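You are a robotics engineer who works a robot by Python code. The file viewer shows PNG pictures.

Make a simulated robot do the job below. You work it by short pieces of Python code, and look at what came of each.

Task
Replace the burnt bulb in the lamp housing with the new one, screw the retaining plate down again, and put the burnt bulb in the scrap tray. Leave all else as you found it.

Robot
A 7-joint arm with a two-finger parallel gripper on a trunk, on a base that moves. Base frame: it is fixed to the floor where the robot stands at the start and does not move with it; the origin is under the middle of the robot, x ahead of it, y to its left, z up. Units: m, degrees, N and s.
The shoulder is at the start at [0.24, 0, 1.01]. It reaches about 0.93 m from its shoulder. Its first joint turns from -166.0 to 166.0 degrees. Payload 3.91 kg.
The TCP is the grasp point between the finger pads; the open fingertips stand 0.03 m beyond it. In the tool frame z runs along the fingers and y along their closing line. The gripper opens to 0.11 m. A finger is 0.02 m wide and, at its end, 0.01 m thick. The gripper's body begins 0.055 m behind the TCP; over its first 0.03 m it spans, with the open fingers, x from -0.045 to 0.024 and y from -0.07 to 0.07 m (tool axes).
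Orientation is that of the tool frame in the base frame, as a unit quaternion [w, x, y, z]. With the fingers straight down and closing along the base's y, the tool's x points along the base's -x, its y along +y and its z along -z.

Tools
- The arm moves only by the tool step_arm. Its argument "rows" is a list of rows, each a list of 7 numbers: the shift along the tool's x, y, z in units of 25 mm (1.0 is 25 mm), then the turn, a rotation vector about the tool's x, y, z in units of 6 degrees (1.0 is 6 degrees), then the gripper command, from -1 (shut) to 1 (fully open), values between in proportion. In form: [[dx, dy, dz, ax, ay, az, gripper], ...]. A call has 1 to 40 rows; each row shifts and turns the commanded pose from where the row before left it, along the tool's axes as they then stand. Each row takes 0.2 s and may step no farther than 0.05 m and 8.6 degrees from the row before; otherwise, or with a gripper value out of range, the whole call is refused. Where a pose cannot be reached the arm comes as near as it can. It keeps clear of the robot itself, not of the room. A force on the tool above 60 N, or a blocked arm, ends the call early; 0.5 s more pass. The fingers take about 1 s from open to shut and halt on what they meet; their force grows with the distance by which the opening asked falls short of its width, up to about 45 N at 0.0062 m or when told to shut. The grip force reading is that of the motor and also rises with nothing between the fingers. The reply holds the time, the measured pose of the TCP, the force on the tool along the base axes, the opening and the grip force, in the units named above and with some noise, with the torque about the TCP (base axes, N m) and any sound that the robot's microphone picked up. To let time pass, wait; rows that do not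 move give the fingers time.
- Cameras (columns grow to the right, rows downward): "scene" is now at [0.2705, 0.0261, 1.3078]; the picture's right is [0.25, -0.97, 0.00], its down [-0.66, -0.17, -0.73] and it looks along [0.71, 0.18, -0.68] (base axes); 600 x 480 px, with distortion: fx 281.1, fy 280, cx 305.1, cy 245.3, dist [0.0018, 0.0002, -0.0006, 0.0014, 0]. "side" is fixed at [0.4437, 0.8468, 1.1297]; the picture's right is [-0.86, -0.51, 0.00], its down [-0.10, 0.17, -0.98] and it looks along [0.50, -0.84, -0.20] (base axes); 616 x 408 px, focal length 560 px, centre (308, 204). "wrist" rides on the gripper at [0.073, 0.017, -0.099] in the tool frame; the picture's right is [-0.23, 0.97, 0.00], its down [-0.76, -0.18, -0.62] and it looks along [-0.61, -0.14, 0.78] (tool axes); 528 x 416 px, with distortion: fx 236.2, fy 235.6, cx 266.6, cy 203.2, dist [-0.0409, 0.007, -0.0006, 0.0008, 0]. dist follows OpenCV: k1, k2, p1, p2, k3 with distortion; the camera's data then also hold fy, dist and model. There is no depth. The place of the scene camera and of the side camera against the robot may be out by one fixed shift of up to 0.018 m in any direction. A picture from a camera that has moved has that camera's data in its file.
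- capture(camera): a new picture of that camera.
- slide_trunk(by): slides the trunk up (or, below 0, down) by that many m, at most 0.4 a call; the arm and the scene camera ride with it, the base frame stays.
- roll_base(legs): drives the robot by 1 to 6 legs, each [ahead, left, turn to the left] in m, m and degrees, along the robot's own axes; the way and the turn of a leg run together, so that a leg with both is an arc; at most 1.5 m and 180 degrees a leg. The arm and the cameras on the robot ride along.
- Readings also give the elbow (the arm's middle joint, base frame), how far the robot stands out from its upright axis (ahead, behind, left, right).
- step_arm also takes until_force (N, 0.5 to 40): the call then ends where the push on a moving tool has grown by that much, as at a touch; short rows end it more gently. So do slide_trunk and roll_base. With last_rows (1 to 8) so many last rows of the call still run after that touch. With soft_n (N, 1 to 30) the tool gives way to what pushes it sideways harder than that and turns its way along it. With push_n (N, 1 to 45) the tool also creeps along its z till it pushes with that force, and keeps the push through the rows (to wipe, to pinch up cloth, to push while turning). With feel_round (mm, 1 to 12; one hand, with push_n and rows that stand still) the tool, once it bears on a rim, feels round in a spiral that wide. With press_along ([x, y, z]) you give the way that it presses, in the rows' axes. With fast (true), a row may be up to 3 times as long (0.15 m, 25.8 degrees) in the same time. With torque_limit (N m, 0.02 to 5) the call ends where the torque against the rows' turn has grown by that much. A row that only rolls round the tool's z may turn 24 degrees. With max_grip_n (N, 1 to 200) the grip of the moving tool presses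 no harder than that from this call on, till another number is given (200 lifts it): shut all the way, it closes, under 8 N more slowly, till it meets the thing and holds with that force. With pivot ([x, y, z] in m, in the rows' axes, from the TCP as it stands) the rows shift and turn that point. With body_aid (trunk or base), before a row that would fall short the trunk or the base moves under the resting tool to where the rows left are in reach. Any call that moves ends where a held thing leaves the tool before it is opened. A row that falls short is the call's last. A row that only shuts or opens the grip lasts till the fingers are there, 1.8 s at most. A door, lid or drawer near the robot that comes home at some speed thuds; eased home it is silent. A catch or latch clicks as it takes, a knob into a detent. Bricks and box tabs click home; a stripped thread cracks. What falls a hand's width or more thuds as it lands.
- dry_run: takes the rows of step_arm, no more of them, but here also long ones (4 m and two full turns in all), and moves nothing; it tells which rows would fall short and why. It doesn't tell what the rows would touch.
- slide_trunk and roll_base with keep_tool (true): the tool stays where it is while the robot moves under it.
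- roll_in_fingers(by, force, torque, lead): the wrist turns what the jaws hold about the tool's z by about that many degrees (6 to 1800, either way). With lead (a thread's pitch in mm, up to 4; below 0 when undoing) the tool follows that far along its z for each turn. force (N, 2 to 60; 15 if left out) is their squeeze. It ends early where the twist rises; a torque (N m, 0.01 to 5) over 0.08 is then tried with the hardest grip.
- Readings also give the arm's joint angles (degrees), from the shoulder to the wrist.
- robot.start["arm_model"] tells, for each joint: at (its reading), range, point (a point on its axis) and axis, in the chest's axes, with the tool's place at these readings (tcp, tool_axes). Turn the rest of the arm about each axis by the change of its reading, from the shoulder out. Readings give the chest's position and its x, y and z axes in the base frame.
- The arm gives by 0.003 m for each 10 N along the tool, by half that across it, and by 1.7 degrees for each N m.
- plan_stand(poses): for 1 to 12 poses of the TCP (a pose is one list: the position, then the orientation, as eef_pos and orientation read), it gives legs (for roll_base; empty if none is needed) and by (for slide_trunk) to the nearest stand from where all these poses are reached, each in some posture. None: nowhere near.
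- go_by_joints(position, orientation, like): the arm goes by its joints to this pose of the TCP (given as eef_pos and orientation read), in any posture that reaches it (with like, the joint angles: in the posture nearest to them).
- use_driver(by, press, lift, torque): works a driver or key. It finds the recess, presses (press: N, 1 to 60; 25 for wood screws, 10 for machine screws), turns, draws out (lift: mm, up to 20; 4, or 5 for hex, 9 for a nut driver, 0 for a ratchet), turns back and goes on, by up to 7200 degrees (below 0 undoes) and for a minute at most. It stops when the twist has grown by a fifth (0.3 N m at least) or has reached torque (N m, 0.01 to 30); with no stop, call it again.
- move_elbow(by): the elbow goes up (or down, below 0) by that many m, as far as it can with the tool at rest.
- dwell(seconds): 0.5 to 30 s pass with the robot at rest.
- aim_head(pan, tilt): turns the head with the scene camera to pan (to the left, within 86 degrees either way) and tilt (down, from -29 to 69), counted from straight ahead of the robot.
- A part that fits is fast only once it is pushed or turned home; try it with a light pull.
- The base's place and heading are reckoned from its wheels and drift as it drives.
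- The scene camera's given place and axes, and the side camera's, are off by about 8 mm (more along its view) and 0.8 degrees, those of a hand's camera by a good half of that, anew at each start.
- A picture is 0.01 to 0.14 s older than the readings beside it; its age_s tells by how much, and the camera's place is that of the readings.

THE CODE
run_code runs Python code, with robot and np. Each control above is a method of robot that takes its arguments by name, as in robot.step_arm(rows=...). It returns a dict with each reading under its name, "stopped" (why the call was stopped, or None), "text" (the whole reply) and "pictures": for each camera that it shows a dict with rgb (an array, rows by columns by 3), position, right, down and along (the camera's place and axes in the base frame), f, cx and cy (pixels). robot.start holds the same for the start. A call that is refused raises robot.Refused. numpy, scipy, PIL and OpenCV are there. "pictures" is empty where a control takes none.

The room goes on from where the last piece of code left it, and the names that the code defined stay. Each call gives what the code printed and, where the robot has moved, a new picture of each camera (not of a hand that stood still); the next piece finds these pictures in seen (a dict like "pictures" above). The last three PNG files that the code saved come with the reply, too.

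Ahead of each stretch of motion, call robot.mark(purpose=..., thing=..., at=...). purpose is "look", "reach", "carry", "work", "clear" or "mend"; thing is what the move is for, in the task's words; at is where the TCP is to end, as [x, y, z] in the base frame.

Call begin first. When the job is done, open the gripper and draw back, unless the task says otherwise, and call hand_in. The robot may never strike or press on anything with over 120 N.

Request:
begin()

```text
The code runs in /workdir/runs/start0.
time_s: 0.0
eef_pos: [0.4447, 0.333, 1.0212]
orientation: [0.0, -0.001, 1.0, 0.0]
ft_force: [-0.2, 0.3, -0.3]
wrist_torque: [-0.02, -0.03, -0.02]
width: 0.1101
gripper_force: 0.0
joint angles: [-2.6, 95.6, -59.1, 115.0, 109.6, -115.0, 123.5]
elbow: [0.5961, 0.0466, 1.0622]
trunk travel left (down, up): [-0.525, 0.157]
robot x, y, heading: [0.0004, -0.0008, 0.0]
stands out: [0.662, 0.34, 0.403, 0.34]
chest position: [0.1393, 0.0005, 1.0102]
chest axes: [[1.0, 0.0, 0.0], [0.0, 1.0, 0.0], [0.0, 0.0, 1.0]]
head pan, tilt: [14.6, 42.8]
at 0 s; pictures: scene, wrist, side
```

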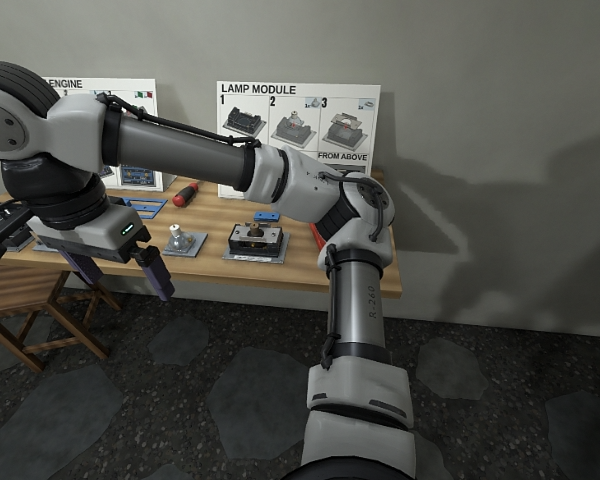

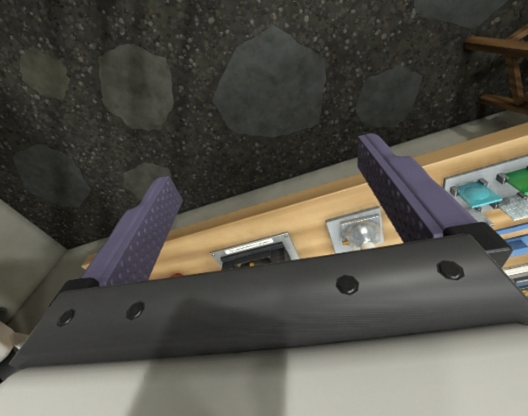

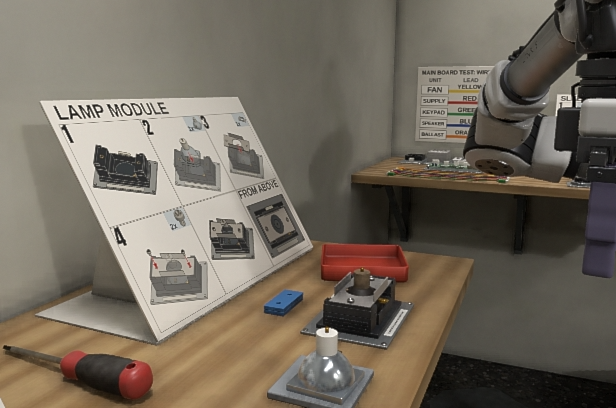

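```python
import cv2, json
from PIL import Image
print(robot.start.keys())
print(robot.start['arm_model'])
for k,p in robot.start['pictures'].items():
    print(k,{a:(b if a!='rgb' else b.shape) for a,b in p.items()})
def crop(p,box,s,name):
    im=Image.fromarray(p['rgb'] if isinstance(p,dict) else p).crop(box)
    im=im.resize((im.width*s,im.height*s),Image.BICUBIC); im.save(name)
P=robot.start['pictures']
crop(P['side'],(30,80,330,350),4,'a.png')
crop(P['side'],(250,230,450,408),6,'b.png')
crop(P['scene'],(130,70,410,300),4,'c.png')
```

```text
dict_keys(['stopped', 'text', 'time_s', 'eef_pos', 'orientation', 'ft_force', 'wrist_torque', 'width', 'gripper_force', 'joint angles', 'elbow', 'trunk travel left (down, up)', 'robot x, y, heading', 'stands out', 'chest position', 'chest axes', 'head pan, tilt', 'pictures', 'arm_model'])
{'at': [-2.58, 95.58, -59.08, 115.02, 109.62, -114.97, 123.53], 'range': [[-164.0, 164.0], [-66.0, 124.0], [-147.0, 147.0], [2.0, 147.0], [-164.0, 164.0], [-115.0, 115.0], [-172.0, 172.0]], 'point': [[0.1, 0.0, 0.1], [0.1, 0.0, 0.0], [0.2074, 0.0048, 0.0105], [0.4548, 0.0463, 0.0531], [0.4276, 0.1475, 0.1124], [0.305, 0.3325, 0.2158], [0.305, 0.3325, 0.1458]], 'axis': [[0.0, 0.0, -1.0], [0.0451, -0.999, 0.0], [0.9942, 0.0448, 0.0972], [-0.0602, -0.5171, 0.8538], [-0.5008, 0.7555, 0.4223], [0.8336, 0.5524, 0.0001], [0.0, 0.0002, -1.0]], 'slides': [False, False, False, False, False, False, False], 'tcp': [0.305, 0.3325, 0.0108], 'tool_axes': [[-1.0, -0.0001, 0.0], [-0.0001, 1.0, 0.0002], [0.0, 0.0002, -1.0]]}
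scene {'position': array([0.2705, 0.0261, 1.3078]), 'right': array([ 0.252 , -0.9677,  0.    ]), 'down': array([-0.6579, -0.1713, -0.7333]), 'along': array([ 0.7097,  0.1848, -0.6799]), 'f': 281.1, 'cx': 305.1, 'cy': 245.3, 'fy': 280.0, 'dist': array([ 0.0018,  0.0002, -0.0006,  0.0014,  0.    ]), 'model': 'radial', 'age_s': 0.042, 'rgb': (480, 600, 3)}
wrist {'position': array([0.3722, 0.3487, 1.1202]), 'right': array([ 2.266e-01,  9.740e-01, -2.000e-04]), 'down': array([ 0.7619, -0.1772,  0.623 ]), 'along': array([ 0.6067, -0.1414, -0.7823]), 'f': 236.2, 'cx': 266.6, 'cy': 203.2, 'fy': 235.6, 'dist': array([-0.0409,  0.007 , -0.0006,  0.0008,  0.    ]), 'model': 'radial', 'age_s': 0.023, 'rgb': (416, 528, 3)}
side {'position': array([0.4437, 0.8468, 1.1297]), 'right': array([-0.8597, -0.5108,  0.    ]), 'down': array([-0.1007,  0.1694, -0.9804]), 'along': array([ 0.5008, -0.8428, -0.197 ]), 'f': 560.5, 'cx': 308.0, 'cy': 204.0, 'age_s': 0.06, 'rgb': (408, 616, 3)}
at 0 s; pictures: a.png, b.png, c.png
```

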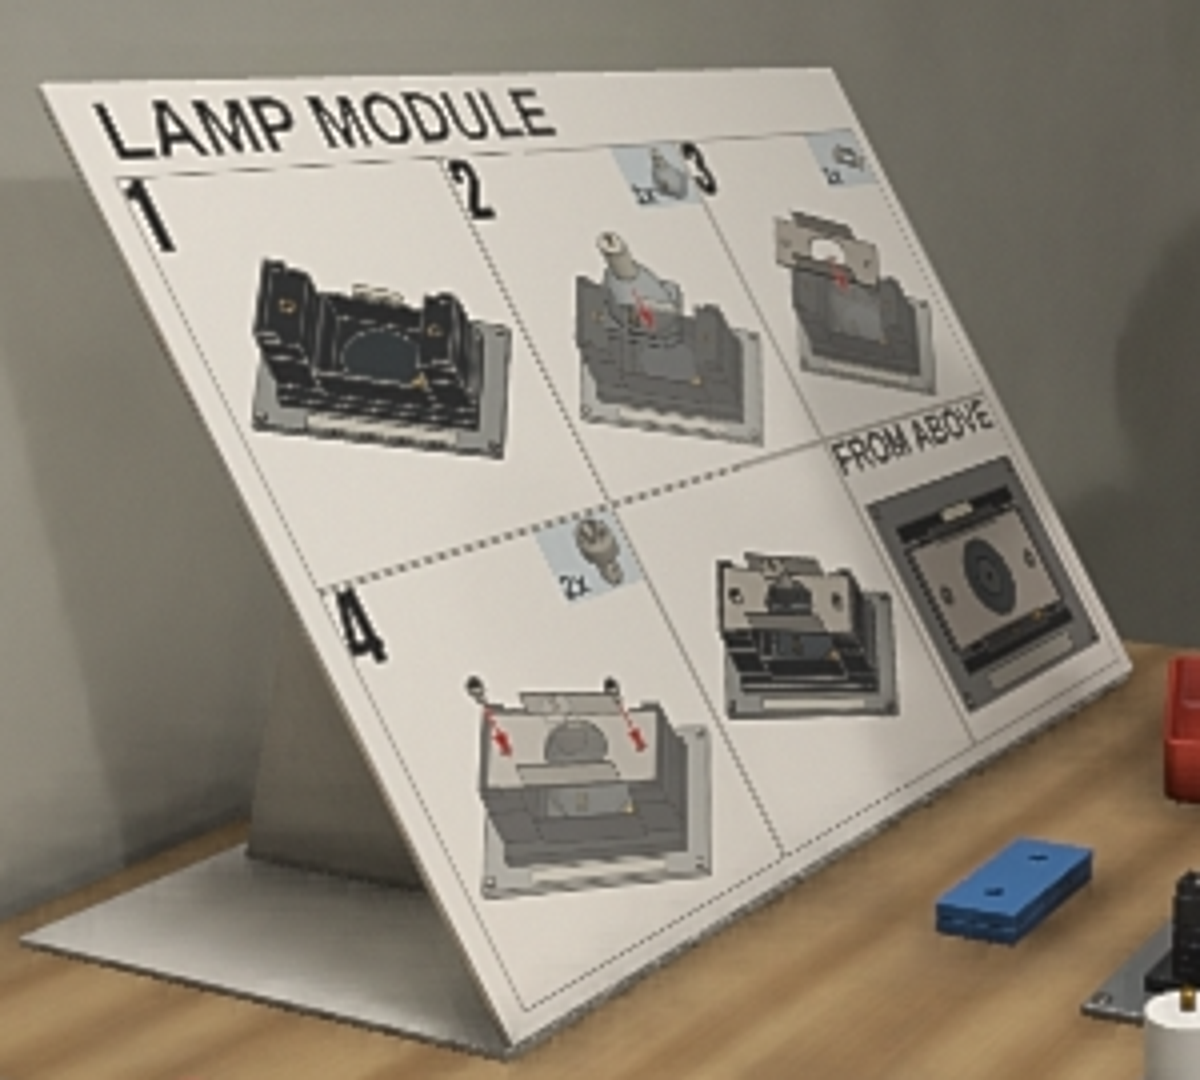

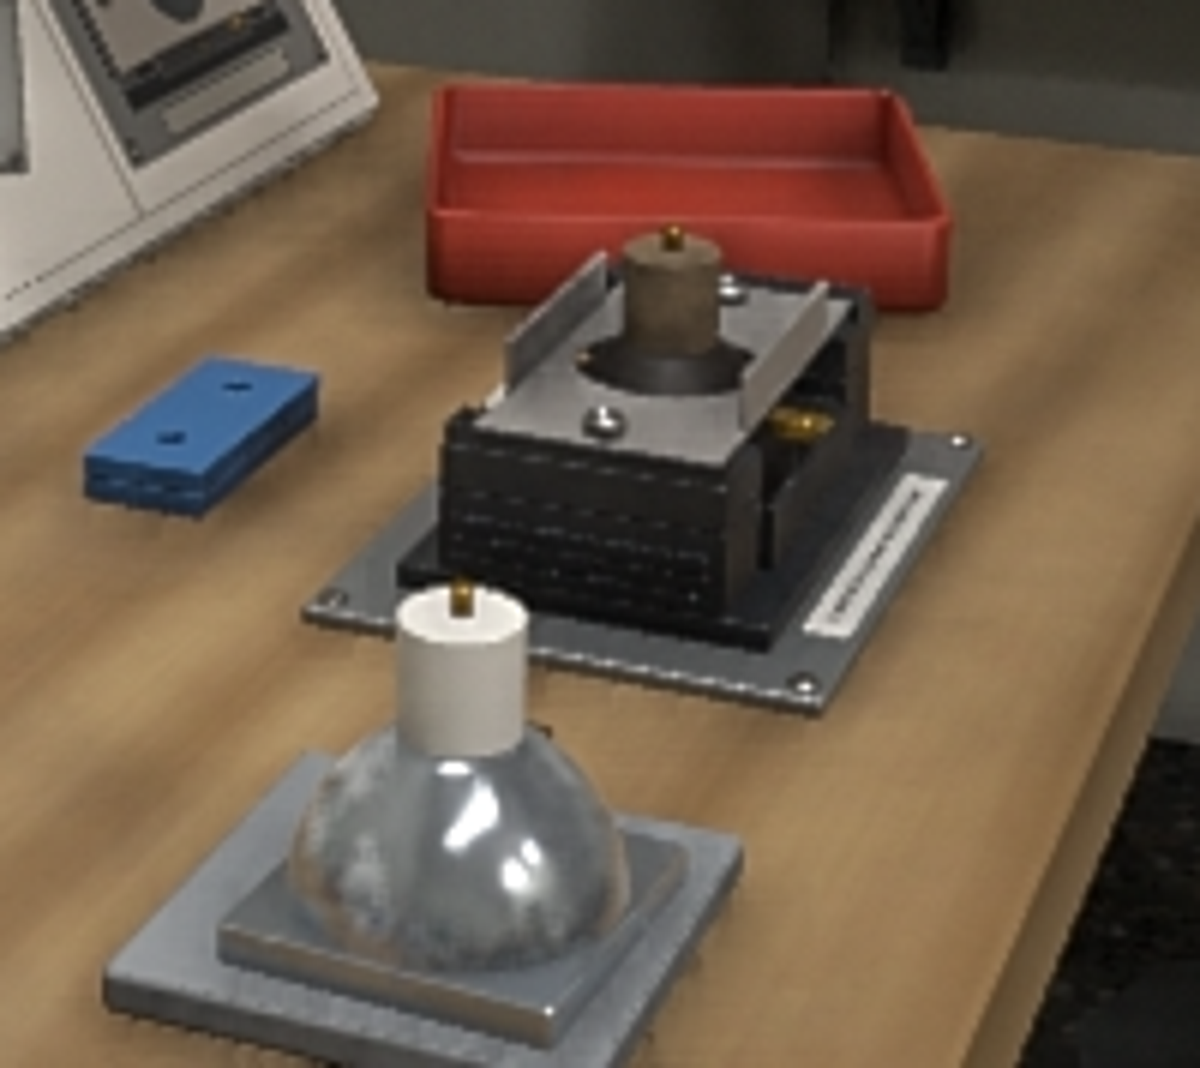

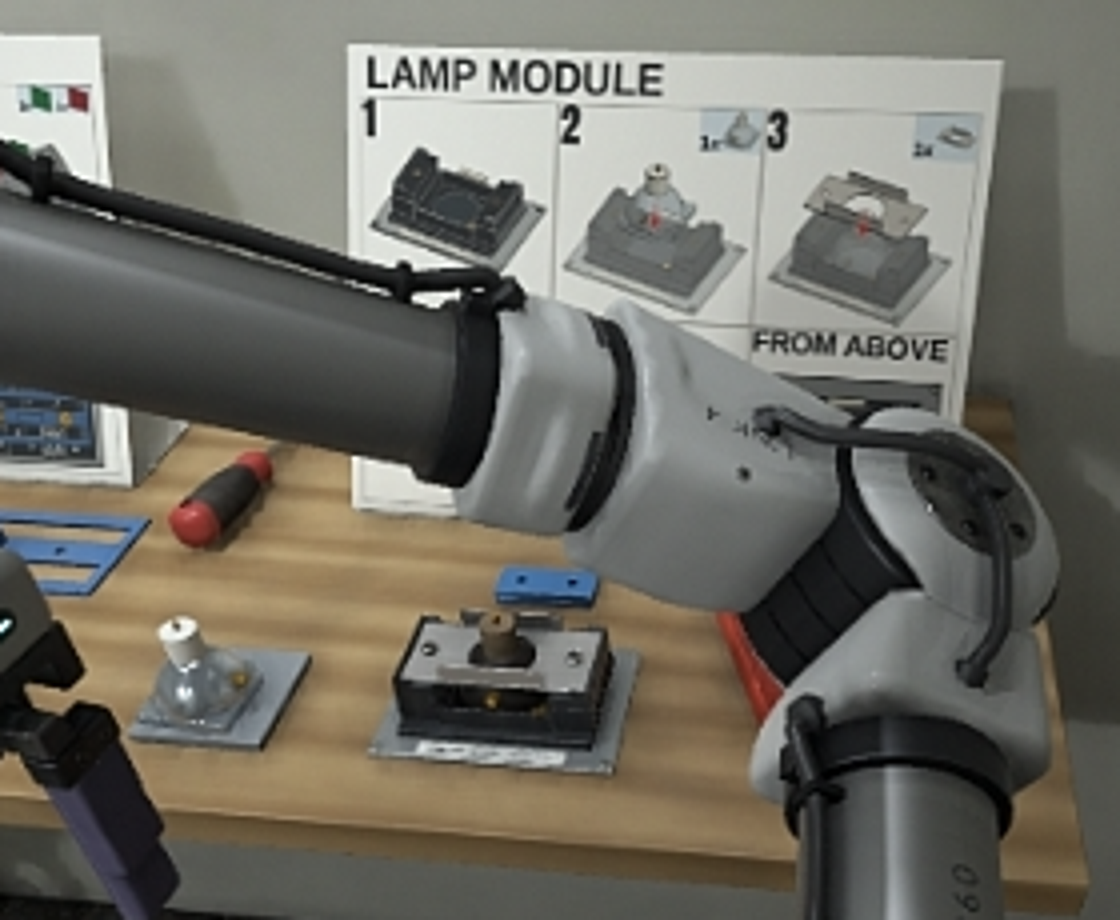

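```python
from scipy.spatial.transform import Rotation as Rot
np.set_printoptions(precision=4,suppress=True)
def camK(p):
    fy=p.get('fy',p['f']); K=np.array([[p['f'],0,p['cx']],[0,fy,p['cy']],[0,0,1.]])
    d=np.array(p.get('dist',np.zeros(5)),float)
    R=np.array([p['right'],p['down'],p['along']],float)
    return K,d,R,np.array(p['position'],float)
def ray(p,uv):
    K,d,R,c=camK(p)
    x=cv2.undistortPoints(np.array([[uv]],float),K,d)[0,0]
    v=R.T@np.array([x[0],x[1],1.]); return c,v/np.linalg.norm(v)
def proj(p,X):
    K,d,R,c=camK(p)
    X=np.atleast_2d(np.array(X,float)); Y=(X-c)@R.T
    uv,_=cv2.projectPoints(Y,np.zeros(3),np.zeros(3),K,d); return uv[:,0,:]
def onz(p,uv,z):
    c,v=ray(p,uv); return c+v*(z-c[2])/v[2]
def tri(*obs):
    A=np.zeros((3,3));b=np.zeros(3);rs=[]
    for p,uv in obs:
        c,v=ray(p,uv);M=np.eye(3)-np.outer(v,v);A+=M;b+=M@c;rs.append((c,M))
    X=np.linalg.solve(A,b); return X,[round(float(np.linalg.norm(M@(X-c))),4) for c,M in rs]
def cap(cam,n=6):
    ps=[robot.capture(camera=cam)['pictures'][cam] for i in range(n)]
    p=dict(ps[-1]); p['rgb']=np.mean([q['rgb'].astype(float) for q in ps],0).round().astype(np.uint8)
    for k in ['position','right','down','along']: p[k]=np.mean([q[k] for q in ps],0)
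    return p
def zoom(p,box,s,name,grid=10,gam=1.0,pts=None):
    a=p['rgb'] if isinstance(p,dict) else p
    if gam!=1: a=(255*(a/255.)**gam).astype(np.uint8)
    im=np.array(Image.fromarray(a).crop(box).resize(((box[2]-box[0])*s,(box[3]-box[1])*s),Image.BICUBIC))
    im=np.ascontiguousarray(im)
    if grid:
        for u in range((box[0]//grid+1)*grid,box[2],grid):
            x=int((u-box[0]+.5)*s); cv2.line(im,(x,0),(x,8),(255,255,0),1); cv2.putText(im,str(u),(x-12,20),0,.4,(255,255,0),1)
        for v in range((box[1]//grid+1)*grid,box[3],grid):
            y=int((v-box[1]+.5)*s); cv2.line(im,(0,y),(8,y),(255,255,0),1); cv2.putText(im,str(v),(10,y+4),0,.4,(255,255,0),1)
    if pts is not None:
        for u,v in pts: cv2.drawMarker(im,(int((u-box[0]+.5)*s),int((v-box[1]+.5)*s)),(0,255,0),cv2.MARKER_CROSS,9,1)
    Image.fromarray(im).save(name)
S0=cap('scene');D0=cap('side');W0=cap('wrist')
r=robot.capture(camera='side');print(r['text'])
zoom(S0,(150,170,330,280),7,'a.png')
zoom(D0,(0,320,170,408),7,'b.png')
zoom(W0,(190,190,410,280),6,'c.png')
```

```text
taken
at 0 s; pictures: a.png, b.png, c.png
```

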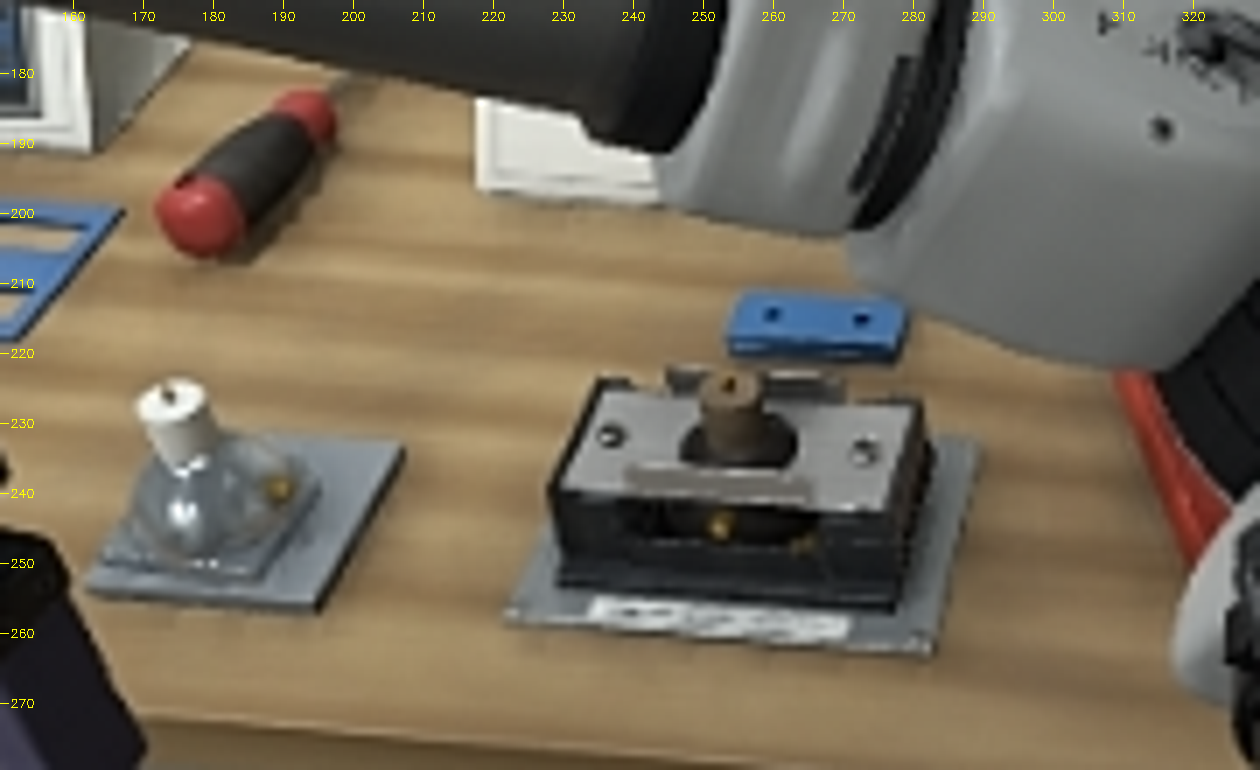

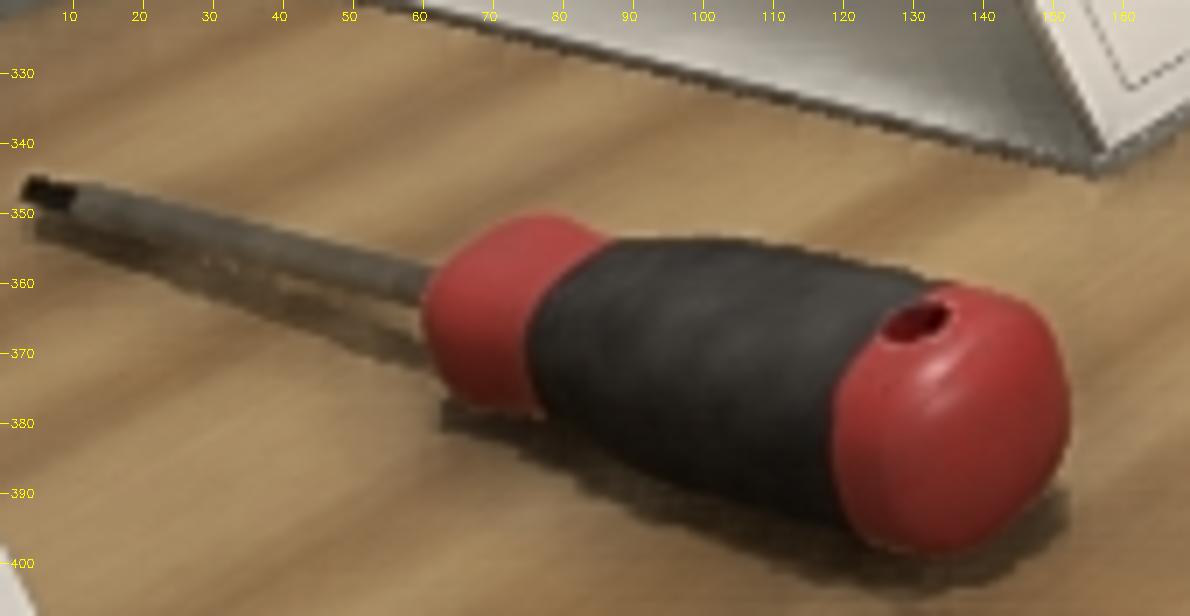

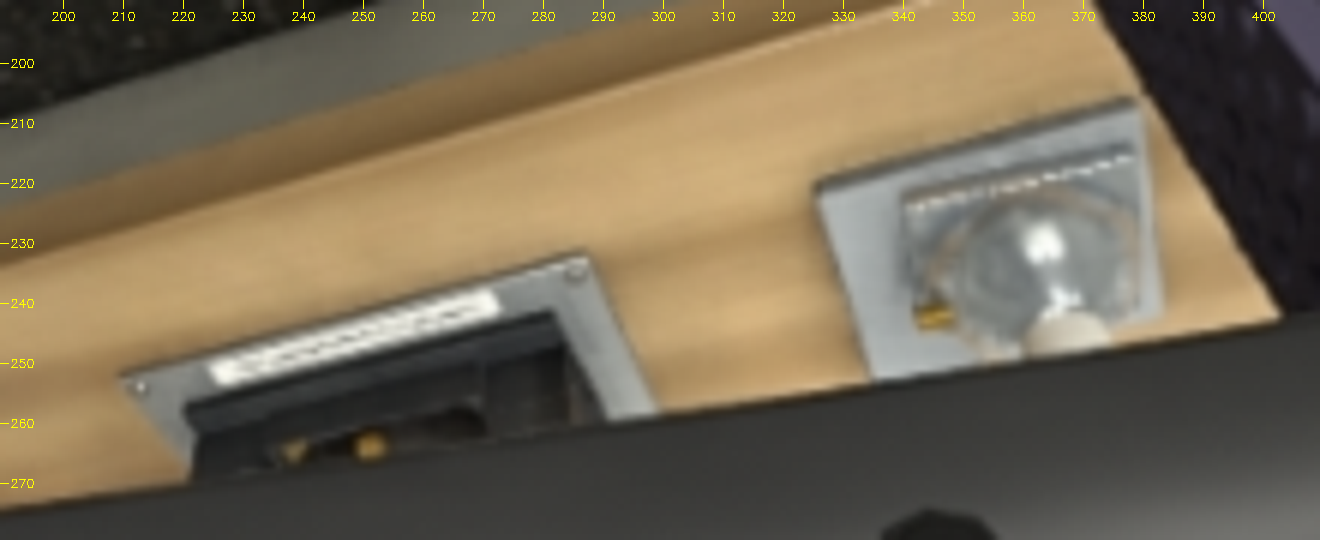

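```python
zoom(D0,(290,235,425,355),9,'a.png',gam=0.7)
zoom(D0,(255,315,385,408),9,'b.png',gam=0.8)
pts={'burnt top':((253.6,224),(362,268.5)),'screwL':((237,231.7),(350.3,299.7)),'screwR':((273.2,234),(371.2,277.7)),
'newtop':((173.5,225.5),(326.5,327)),'holeL':((260,214.4),(278.2,302.5)),'holeR':((272.6,215.2),(289.2,294)),
'baseFL':((221.7,257.5),(386.5,346.7)),'baseFR':((283,262.5),(413.5,303)),'padFR':((195,255.5),(373.5,370)),'padBR':((207,233.5),(300.5,355)),
'cardL':((217.7,196.5),(157,343)),'drvcap':((178,200.5),(136,379)),'drvneck':((193,186.5),(73,364.5))}
for k,(a,b) in pts.items(): print(k,tri((S0,a),(D0,b)))
print(tri((S0,(221.7,257.5)),(W0,(287,232))),tri((D0,(386.5,346.7)),(W0,(287,232))))
print(tri((S0,(283,262.5)),(W0,(209,252))),tri((D0,(413.5,303)),(W0,(209,252))))
```

```text
burnt top (array([0.716 , 0.2599, 0.9202]), [0.0015, 0.0015])
screwL (array([0.71  , 0.3014, 0.8949]), [0.0023, 0.0023])
screwR (array([0.7222, 0.2181, 0.8951]), [0.0017, 0.0017])
newtop (array([0.6694, 0.4309, 0.9192]), [0.0029, 0.0029])
holeL (array([0.8174, 0.2905, 0.8675]), [0.001, 0.001])
holeR (array([0.8222, 0.2574, 0.8674]), [0.0008, 0.0008])
baseFL (array([0.6562, 0.3205, 0.8584]), [0.0023, 0.0023])
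baseFR (array([0.6769, 0.1821, 0.8575]), [0.0022, 0.0022])
padFR (array([0.6447, 0.38  , 0.8612]), [0.0025, 0.0025])
padBR (array([0.7207, 0.392 , 0.8621]), [0.0031, 0.0031])
cardL (array([0.8739, 0.4433, 0.8616]), [0.0004, 0.0004])
drvcap (array([0.812 , 0.5278, 0.8751]), [0.0016, 0.0016])
drvneck (array([0.8941, 0.5325, 0.8701]), [0.001, 0.001])
(array([0.6504, 0.3193, 0.854 ]), [0.005, 0.005]) (array([0.6545, 0.3177, 0.8531]), [0.0071, 0.0071])
(array([0.6659, 0.1793, 0.8579]), [0.0057, 0.0057]) (array([0.6779, 0.1713, 0.8489]), [0.0072, 0.0072])
at 0 s; pictures: a.png, b.png
```

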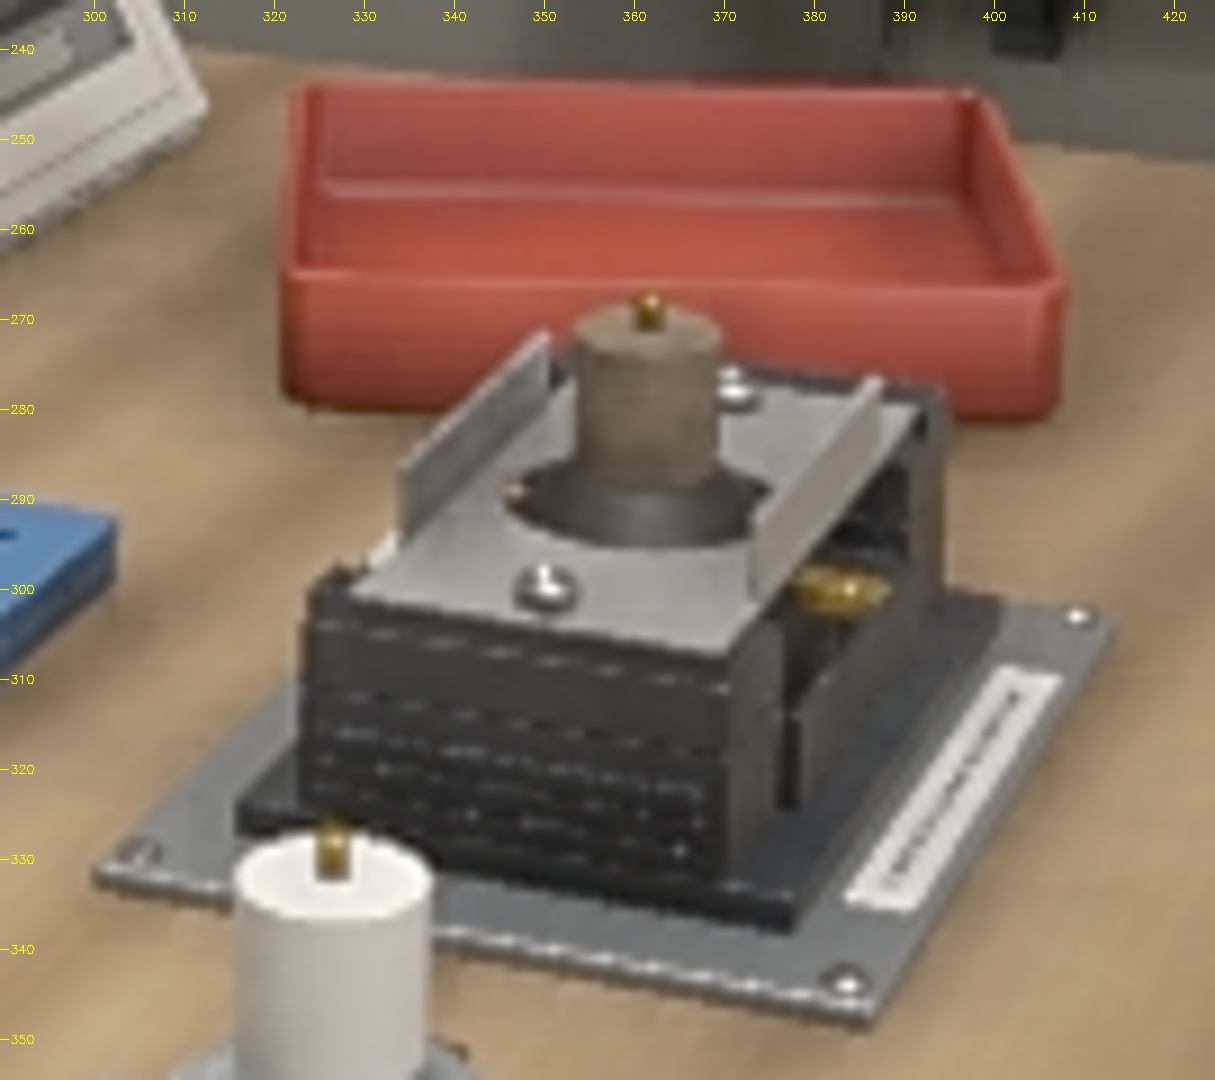

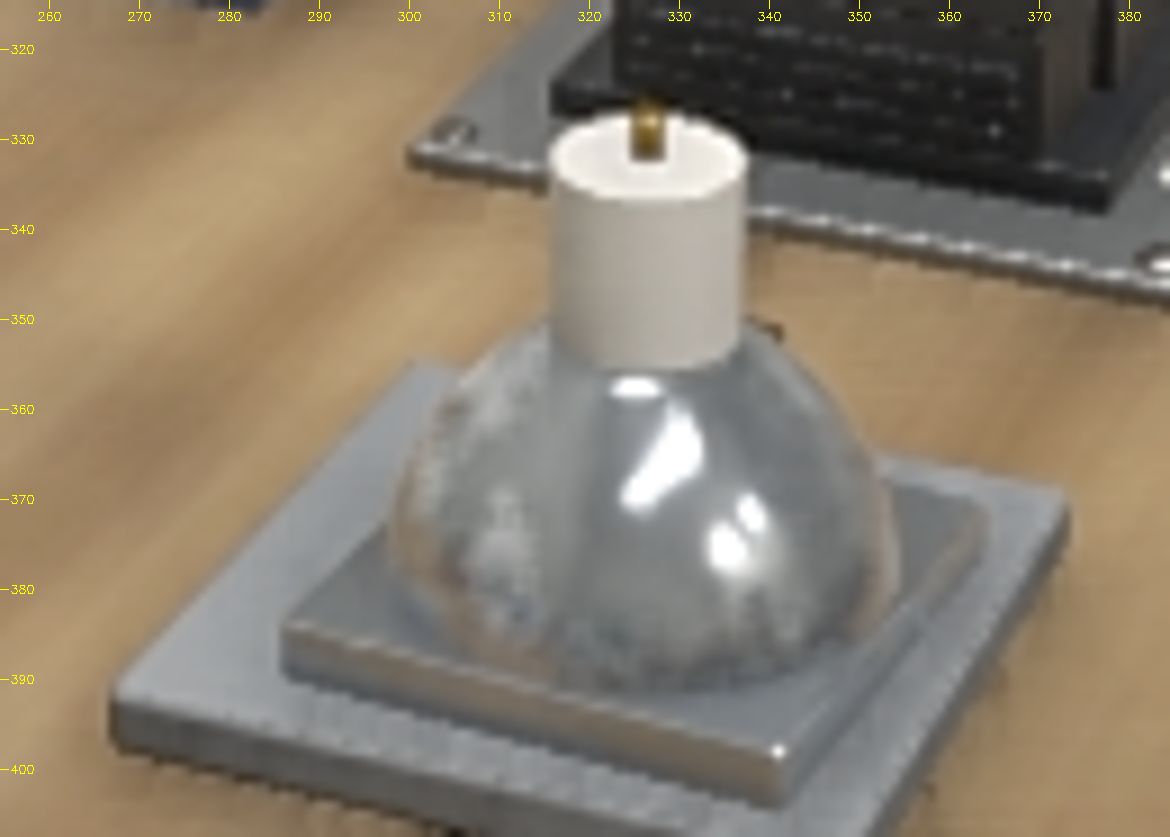

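```python
zoom(S0,(0,150,200,310),6,'a.png')
zoom(W0,(380,110,528,290),6,'b.png')
zt=0.855
for k,uv in {'gasketBR':(167,199),'gasketFR':(152,218),'engcardR':(163,191),'edge1':(175,273),'edge2':(290,281.5),'cornerFR':(402,291),'edge0':(20,261)}.items(): print(k,onz(S0,uv,zt))
for k,uv in {'trayNL':(322,279.5),'trayNR':(407,281),'cardR':(312,247),'edgeA':(474,259),'edgeB':(413,406),'standback':(35,315)}.items(): print(k,onz(D0,uv,zt))
for k,uv in {'trayNLt':(322,265),'trayNRt':(407,266.5),'trayFLt':(323,244),'trayFRt':(398,245)}.items(): print(k,onz(D0,uv,zt+0.022))
print('tip',[onz(D0,(3.5,346.3),z) for z in (0.86,0.865,0.87)])
print('card top',tri((S0,(217.5,81)),(D0,(40,100.5))),tri((S0,(380.5,85)),(D0,(238,97))))
AM=robot.start['arm_model']
q0=np.array(AM['at']);JP=np.array(AM['point']);JA=np.array(AM['axis']);JA/=np.linalg.norm(JA,axis=1)[:,None];JR=np.array(AM['range'])
def fk(q,chest=np.array([0.1393,0.0005,1.0102]),full=False):
    R=np.eye(3);t=np.zeros(3);pts=[]
    for i in range(7):
        pts.append(R@JP[i]+t+chest)
        Ri=Rot.from_rotvec(JA[i]*np.radians(q[i]-q0[i])).as_matrix()
        t=t+R@(JP[i]-Ri@JP[i]);R=R@Ri
    p=R@np.array(AM['tcp'])+t+chest;Rt=R@np.array(AM['tool_axes']).T
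    return (p,Rt,np.array(pts)) if full else (p,Rt)
print(fk(q0,full=True));print(fk(np.zeros(7),full=True))
```

```text
gasketBR [0.8334 0.5847 0.855 ]
gasketFR [0.744  0.5689 0.855 ]
engcardR [0.8681 0.6222 0.855 ]
edge1 [0.5879 0.397  0.855 ]
edge2 [0.6276 0.1516 0.855 ]
cornerFR [ 0.6608 -0.0737  0.855 ]
edge0 [0.5317 0.7533 0.855 ]
trayNL [0.8325 0.1516 0.855 ]
trayNR [0.7212 0.0933 0.855 ]
cardR [0.9351 0.0057 0.855 ]
edgeA [ 0.6651 -0.069   0.855 ]
edgeB [0.5952 0.4088 0.855 ]
standback [1.0755 0.4532 0.855 ]
trayNLt [0.8334 0.1503 0.877 ]
trayNRt [0.7223 0.0927 0.877 ]
trayFLt [0.8892 0.0475 0.877 ]
trayFRt [ 0.7779 -0.0112  0.877 ]
tip [array([1.0136, 0.5309, 0.86  ]), array([1.0031, 0.5368, 0.865 ]), array([0.9925, 0.5426, 0.87  ])]
card top (array([1.0188, 0.4581, 1.1218]), [0.002, 0.002]) (array([1.0671, 0.0422, 1.1235]), [0.0037, 0.0037])
(array([0.4443, 0.333 , 1.021 ]), array([[-1.    , -0.0001,  0.    ],
       [-0.0001,  1.    ,  0.0002],
       [ 0.    ,  0.0002, -1.    ]]), array([[0.2393, 0.0005, 1.1102],
       [0.2393, 0.0005, 1.0102],
       [0.3467, 0.0053, 1.0207],
       [0.5941, 0.0468, 1.0633],
       [0.5669, 0.148 , 1.1226],
       [0.4443, 0.333 , 1.226 ],
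       [0.4443, 0.333 , 1.156 ]]))
(array([0.2394, 0.0003, 0.0852]), array([[-1.    , -0.0002,  0.0001],
       [-0.0002,  1.    , -0.0002],
       [-0.0001, -0.0002, -1.    ]]), array([[0.2393, 0.0005, 1.1102],
       [0.2393, 0.0005, 1.0102],
       [0.2393, 0.0005, 0.9022],
       [0.2746, 0.0004, 0.6502],
       [0.2394, 0.0005, 0.5351],
       [0.2394, 0.0004, 0.2902],
       [0.2394, 0.0004, 0.2202]]))
at 0 s; pictures: a.png, b.png
```

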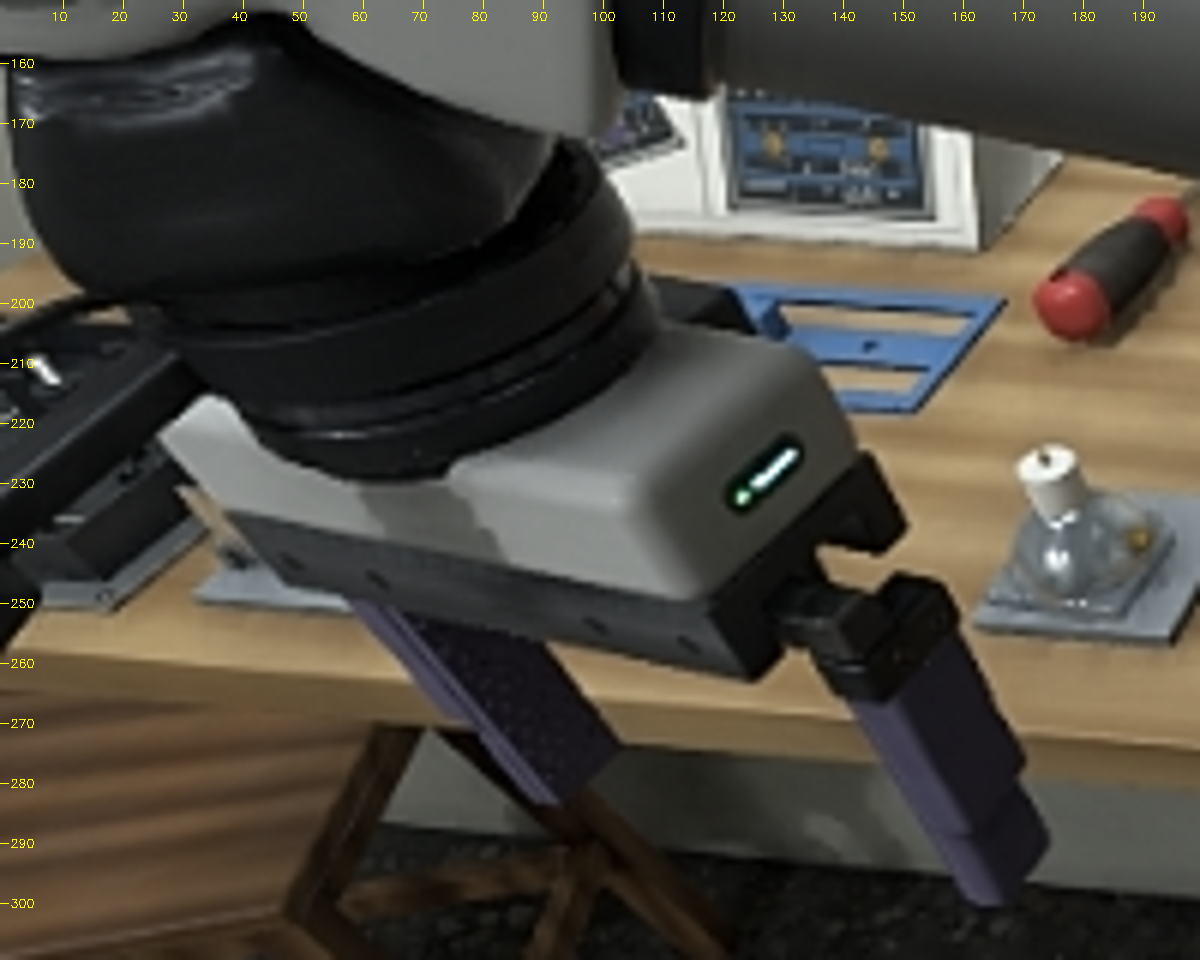

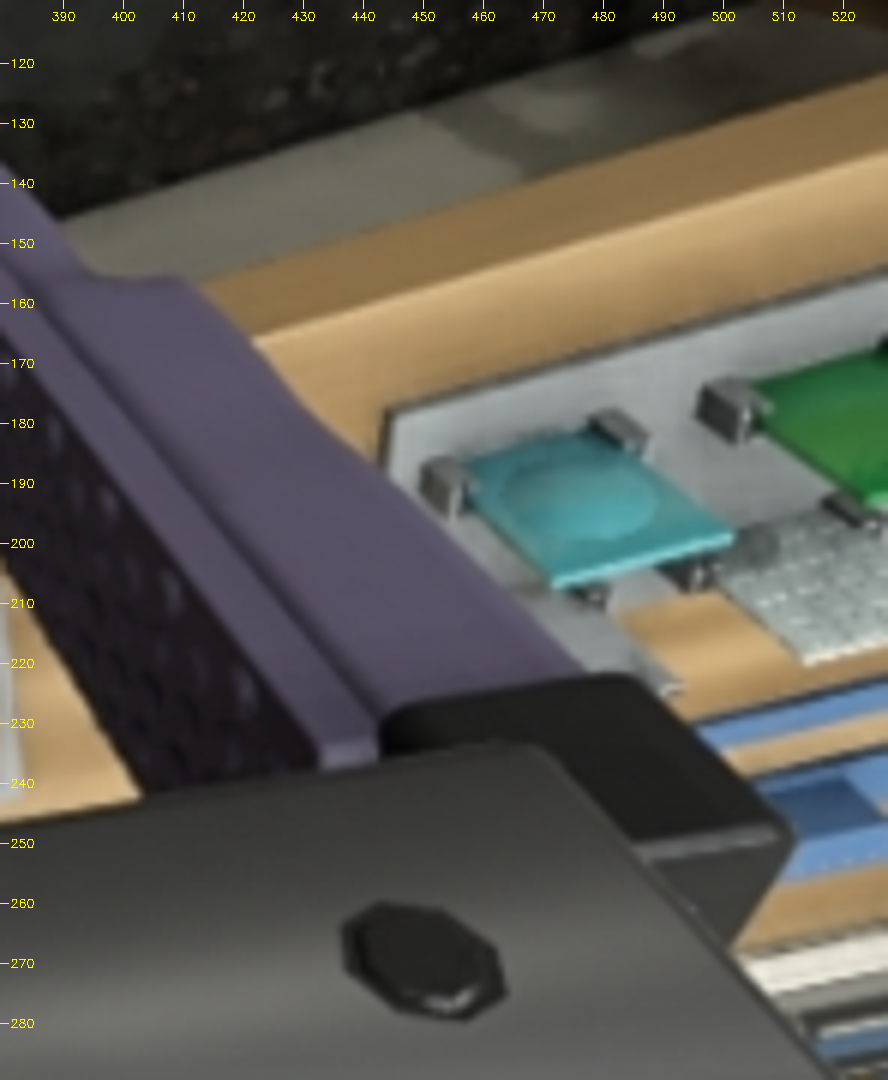

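```python
for k,uv in {'kitFR':(443.5,178),'padFR':(326,220.5),'padFL':(379,207),'baseFL':(287,232),'edge':(422,166),'edge2':(345,190),'teal':(472,206.5),'clip':(450,188)}.items(): print(k,onz(W0,uv,0.858))
def topview(p,z,xr,yr,res=0.001):
    xs=np.arange(xr[1],xr[0],-res);ys=np.arange(yr[1],yr[0],-res)
    X,Y=np.meshgrid(xs,ys,indexing='ij');Pn=np.stack([X,Y,np.full_like(X,z)],-1).reshape(-1,3)
    K,d,R,c=camK(p);C=(Pn-c)@R.T;x=C[:,0]/C[:,2];y=C[:,1]/C[:,2];r2=x*x+y*y
    f=1+d[0]*r2+d[1]*r2*r2;xd=x*f+2*d[2]*x*y+d[3]*(r2+2*x*x);yd=y*f+d[2]*(r2+2*y*y)+2*d[3]*x*y
    u=(K[0,0]*xd+K[0,2]);v=(K[1,1]*yd+K[1,2]);u[C[:,2]<=0]=-9
    return cv2.remap(p['rgb'],u.reshape(X.shape).astype('f4'),v.reshape(X.shape).astype('f4'),cv2.INTER_CUBIC)
def savetop(p,z,xr,yr,res,name,step=0.05,gam=1):
    im=topview(p,z,xr,yr,res)
    if gam!=1: im=(255*(im/255.)**gam).astype(np.uint8)
    for x in np.arange(np.ceil(xr[0]/step)*step,xr[1],step):
        r=int(round((xr[1]-x)/res));cv2.line(im,(0,r),(12,r),(255,255,0),1);cv2.putText(im,'%.3f'%x,(14,r+4),0,.4,(255,255,0),1)
    for y in np.arange(np.ceil(yr[0]/step)*step,yr[1],step):
        c=int(round((yr[1]-y)/res));cv2.line(im,(c,0),(c,12),(255,255,0),1);cv2.putText(im,'%.3f'%y,(c-18,24),0,.4,(255,255,0),1)
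    Image.fromarray(im).save(name);return im
savetop(S0,0.857,(0.5,1.1),(-0.1,0.8),0.0008,'a.png');savetop(W0,0.857,(0.5,1.1),(-0.1,0.8),0.0008,'b.png');savetop(D0,0.857,(0.5,1.1),(-0.1,0.8),0.0008,'c.png');
```

```text
kitFR [0.5871 0.5406 0.858 ]
padFR [0.6285 0.3811 0.858 ]
padFL [0.6194 0.4583 0.858 ]
baseFL [0.6394 0.3194 0.858 ]
edge [0.5612 0.5086 0.858 ]
edge2 [0.5773 0.4106 0.858 ]
teal [0.6504 0.5948 0.858 ]
clip [0.6068 0.5534 0.858 ]
at 0 s; pictures: a.png, b.png, c.png
```

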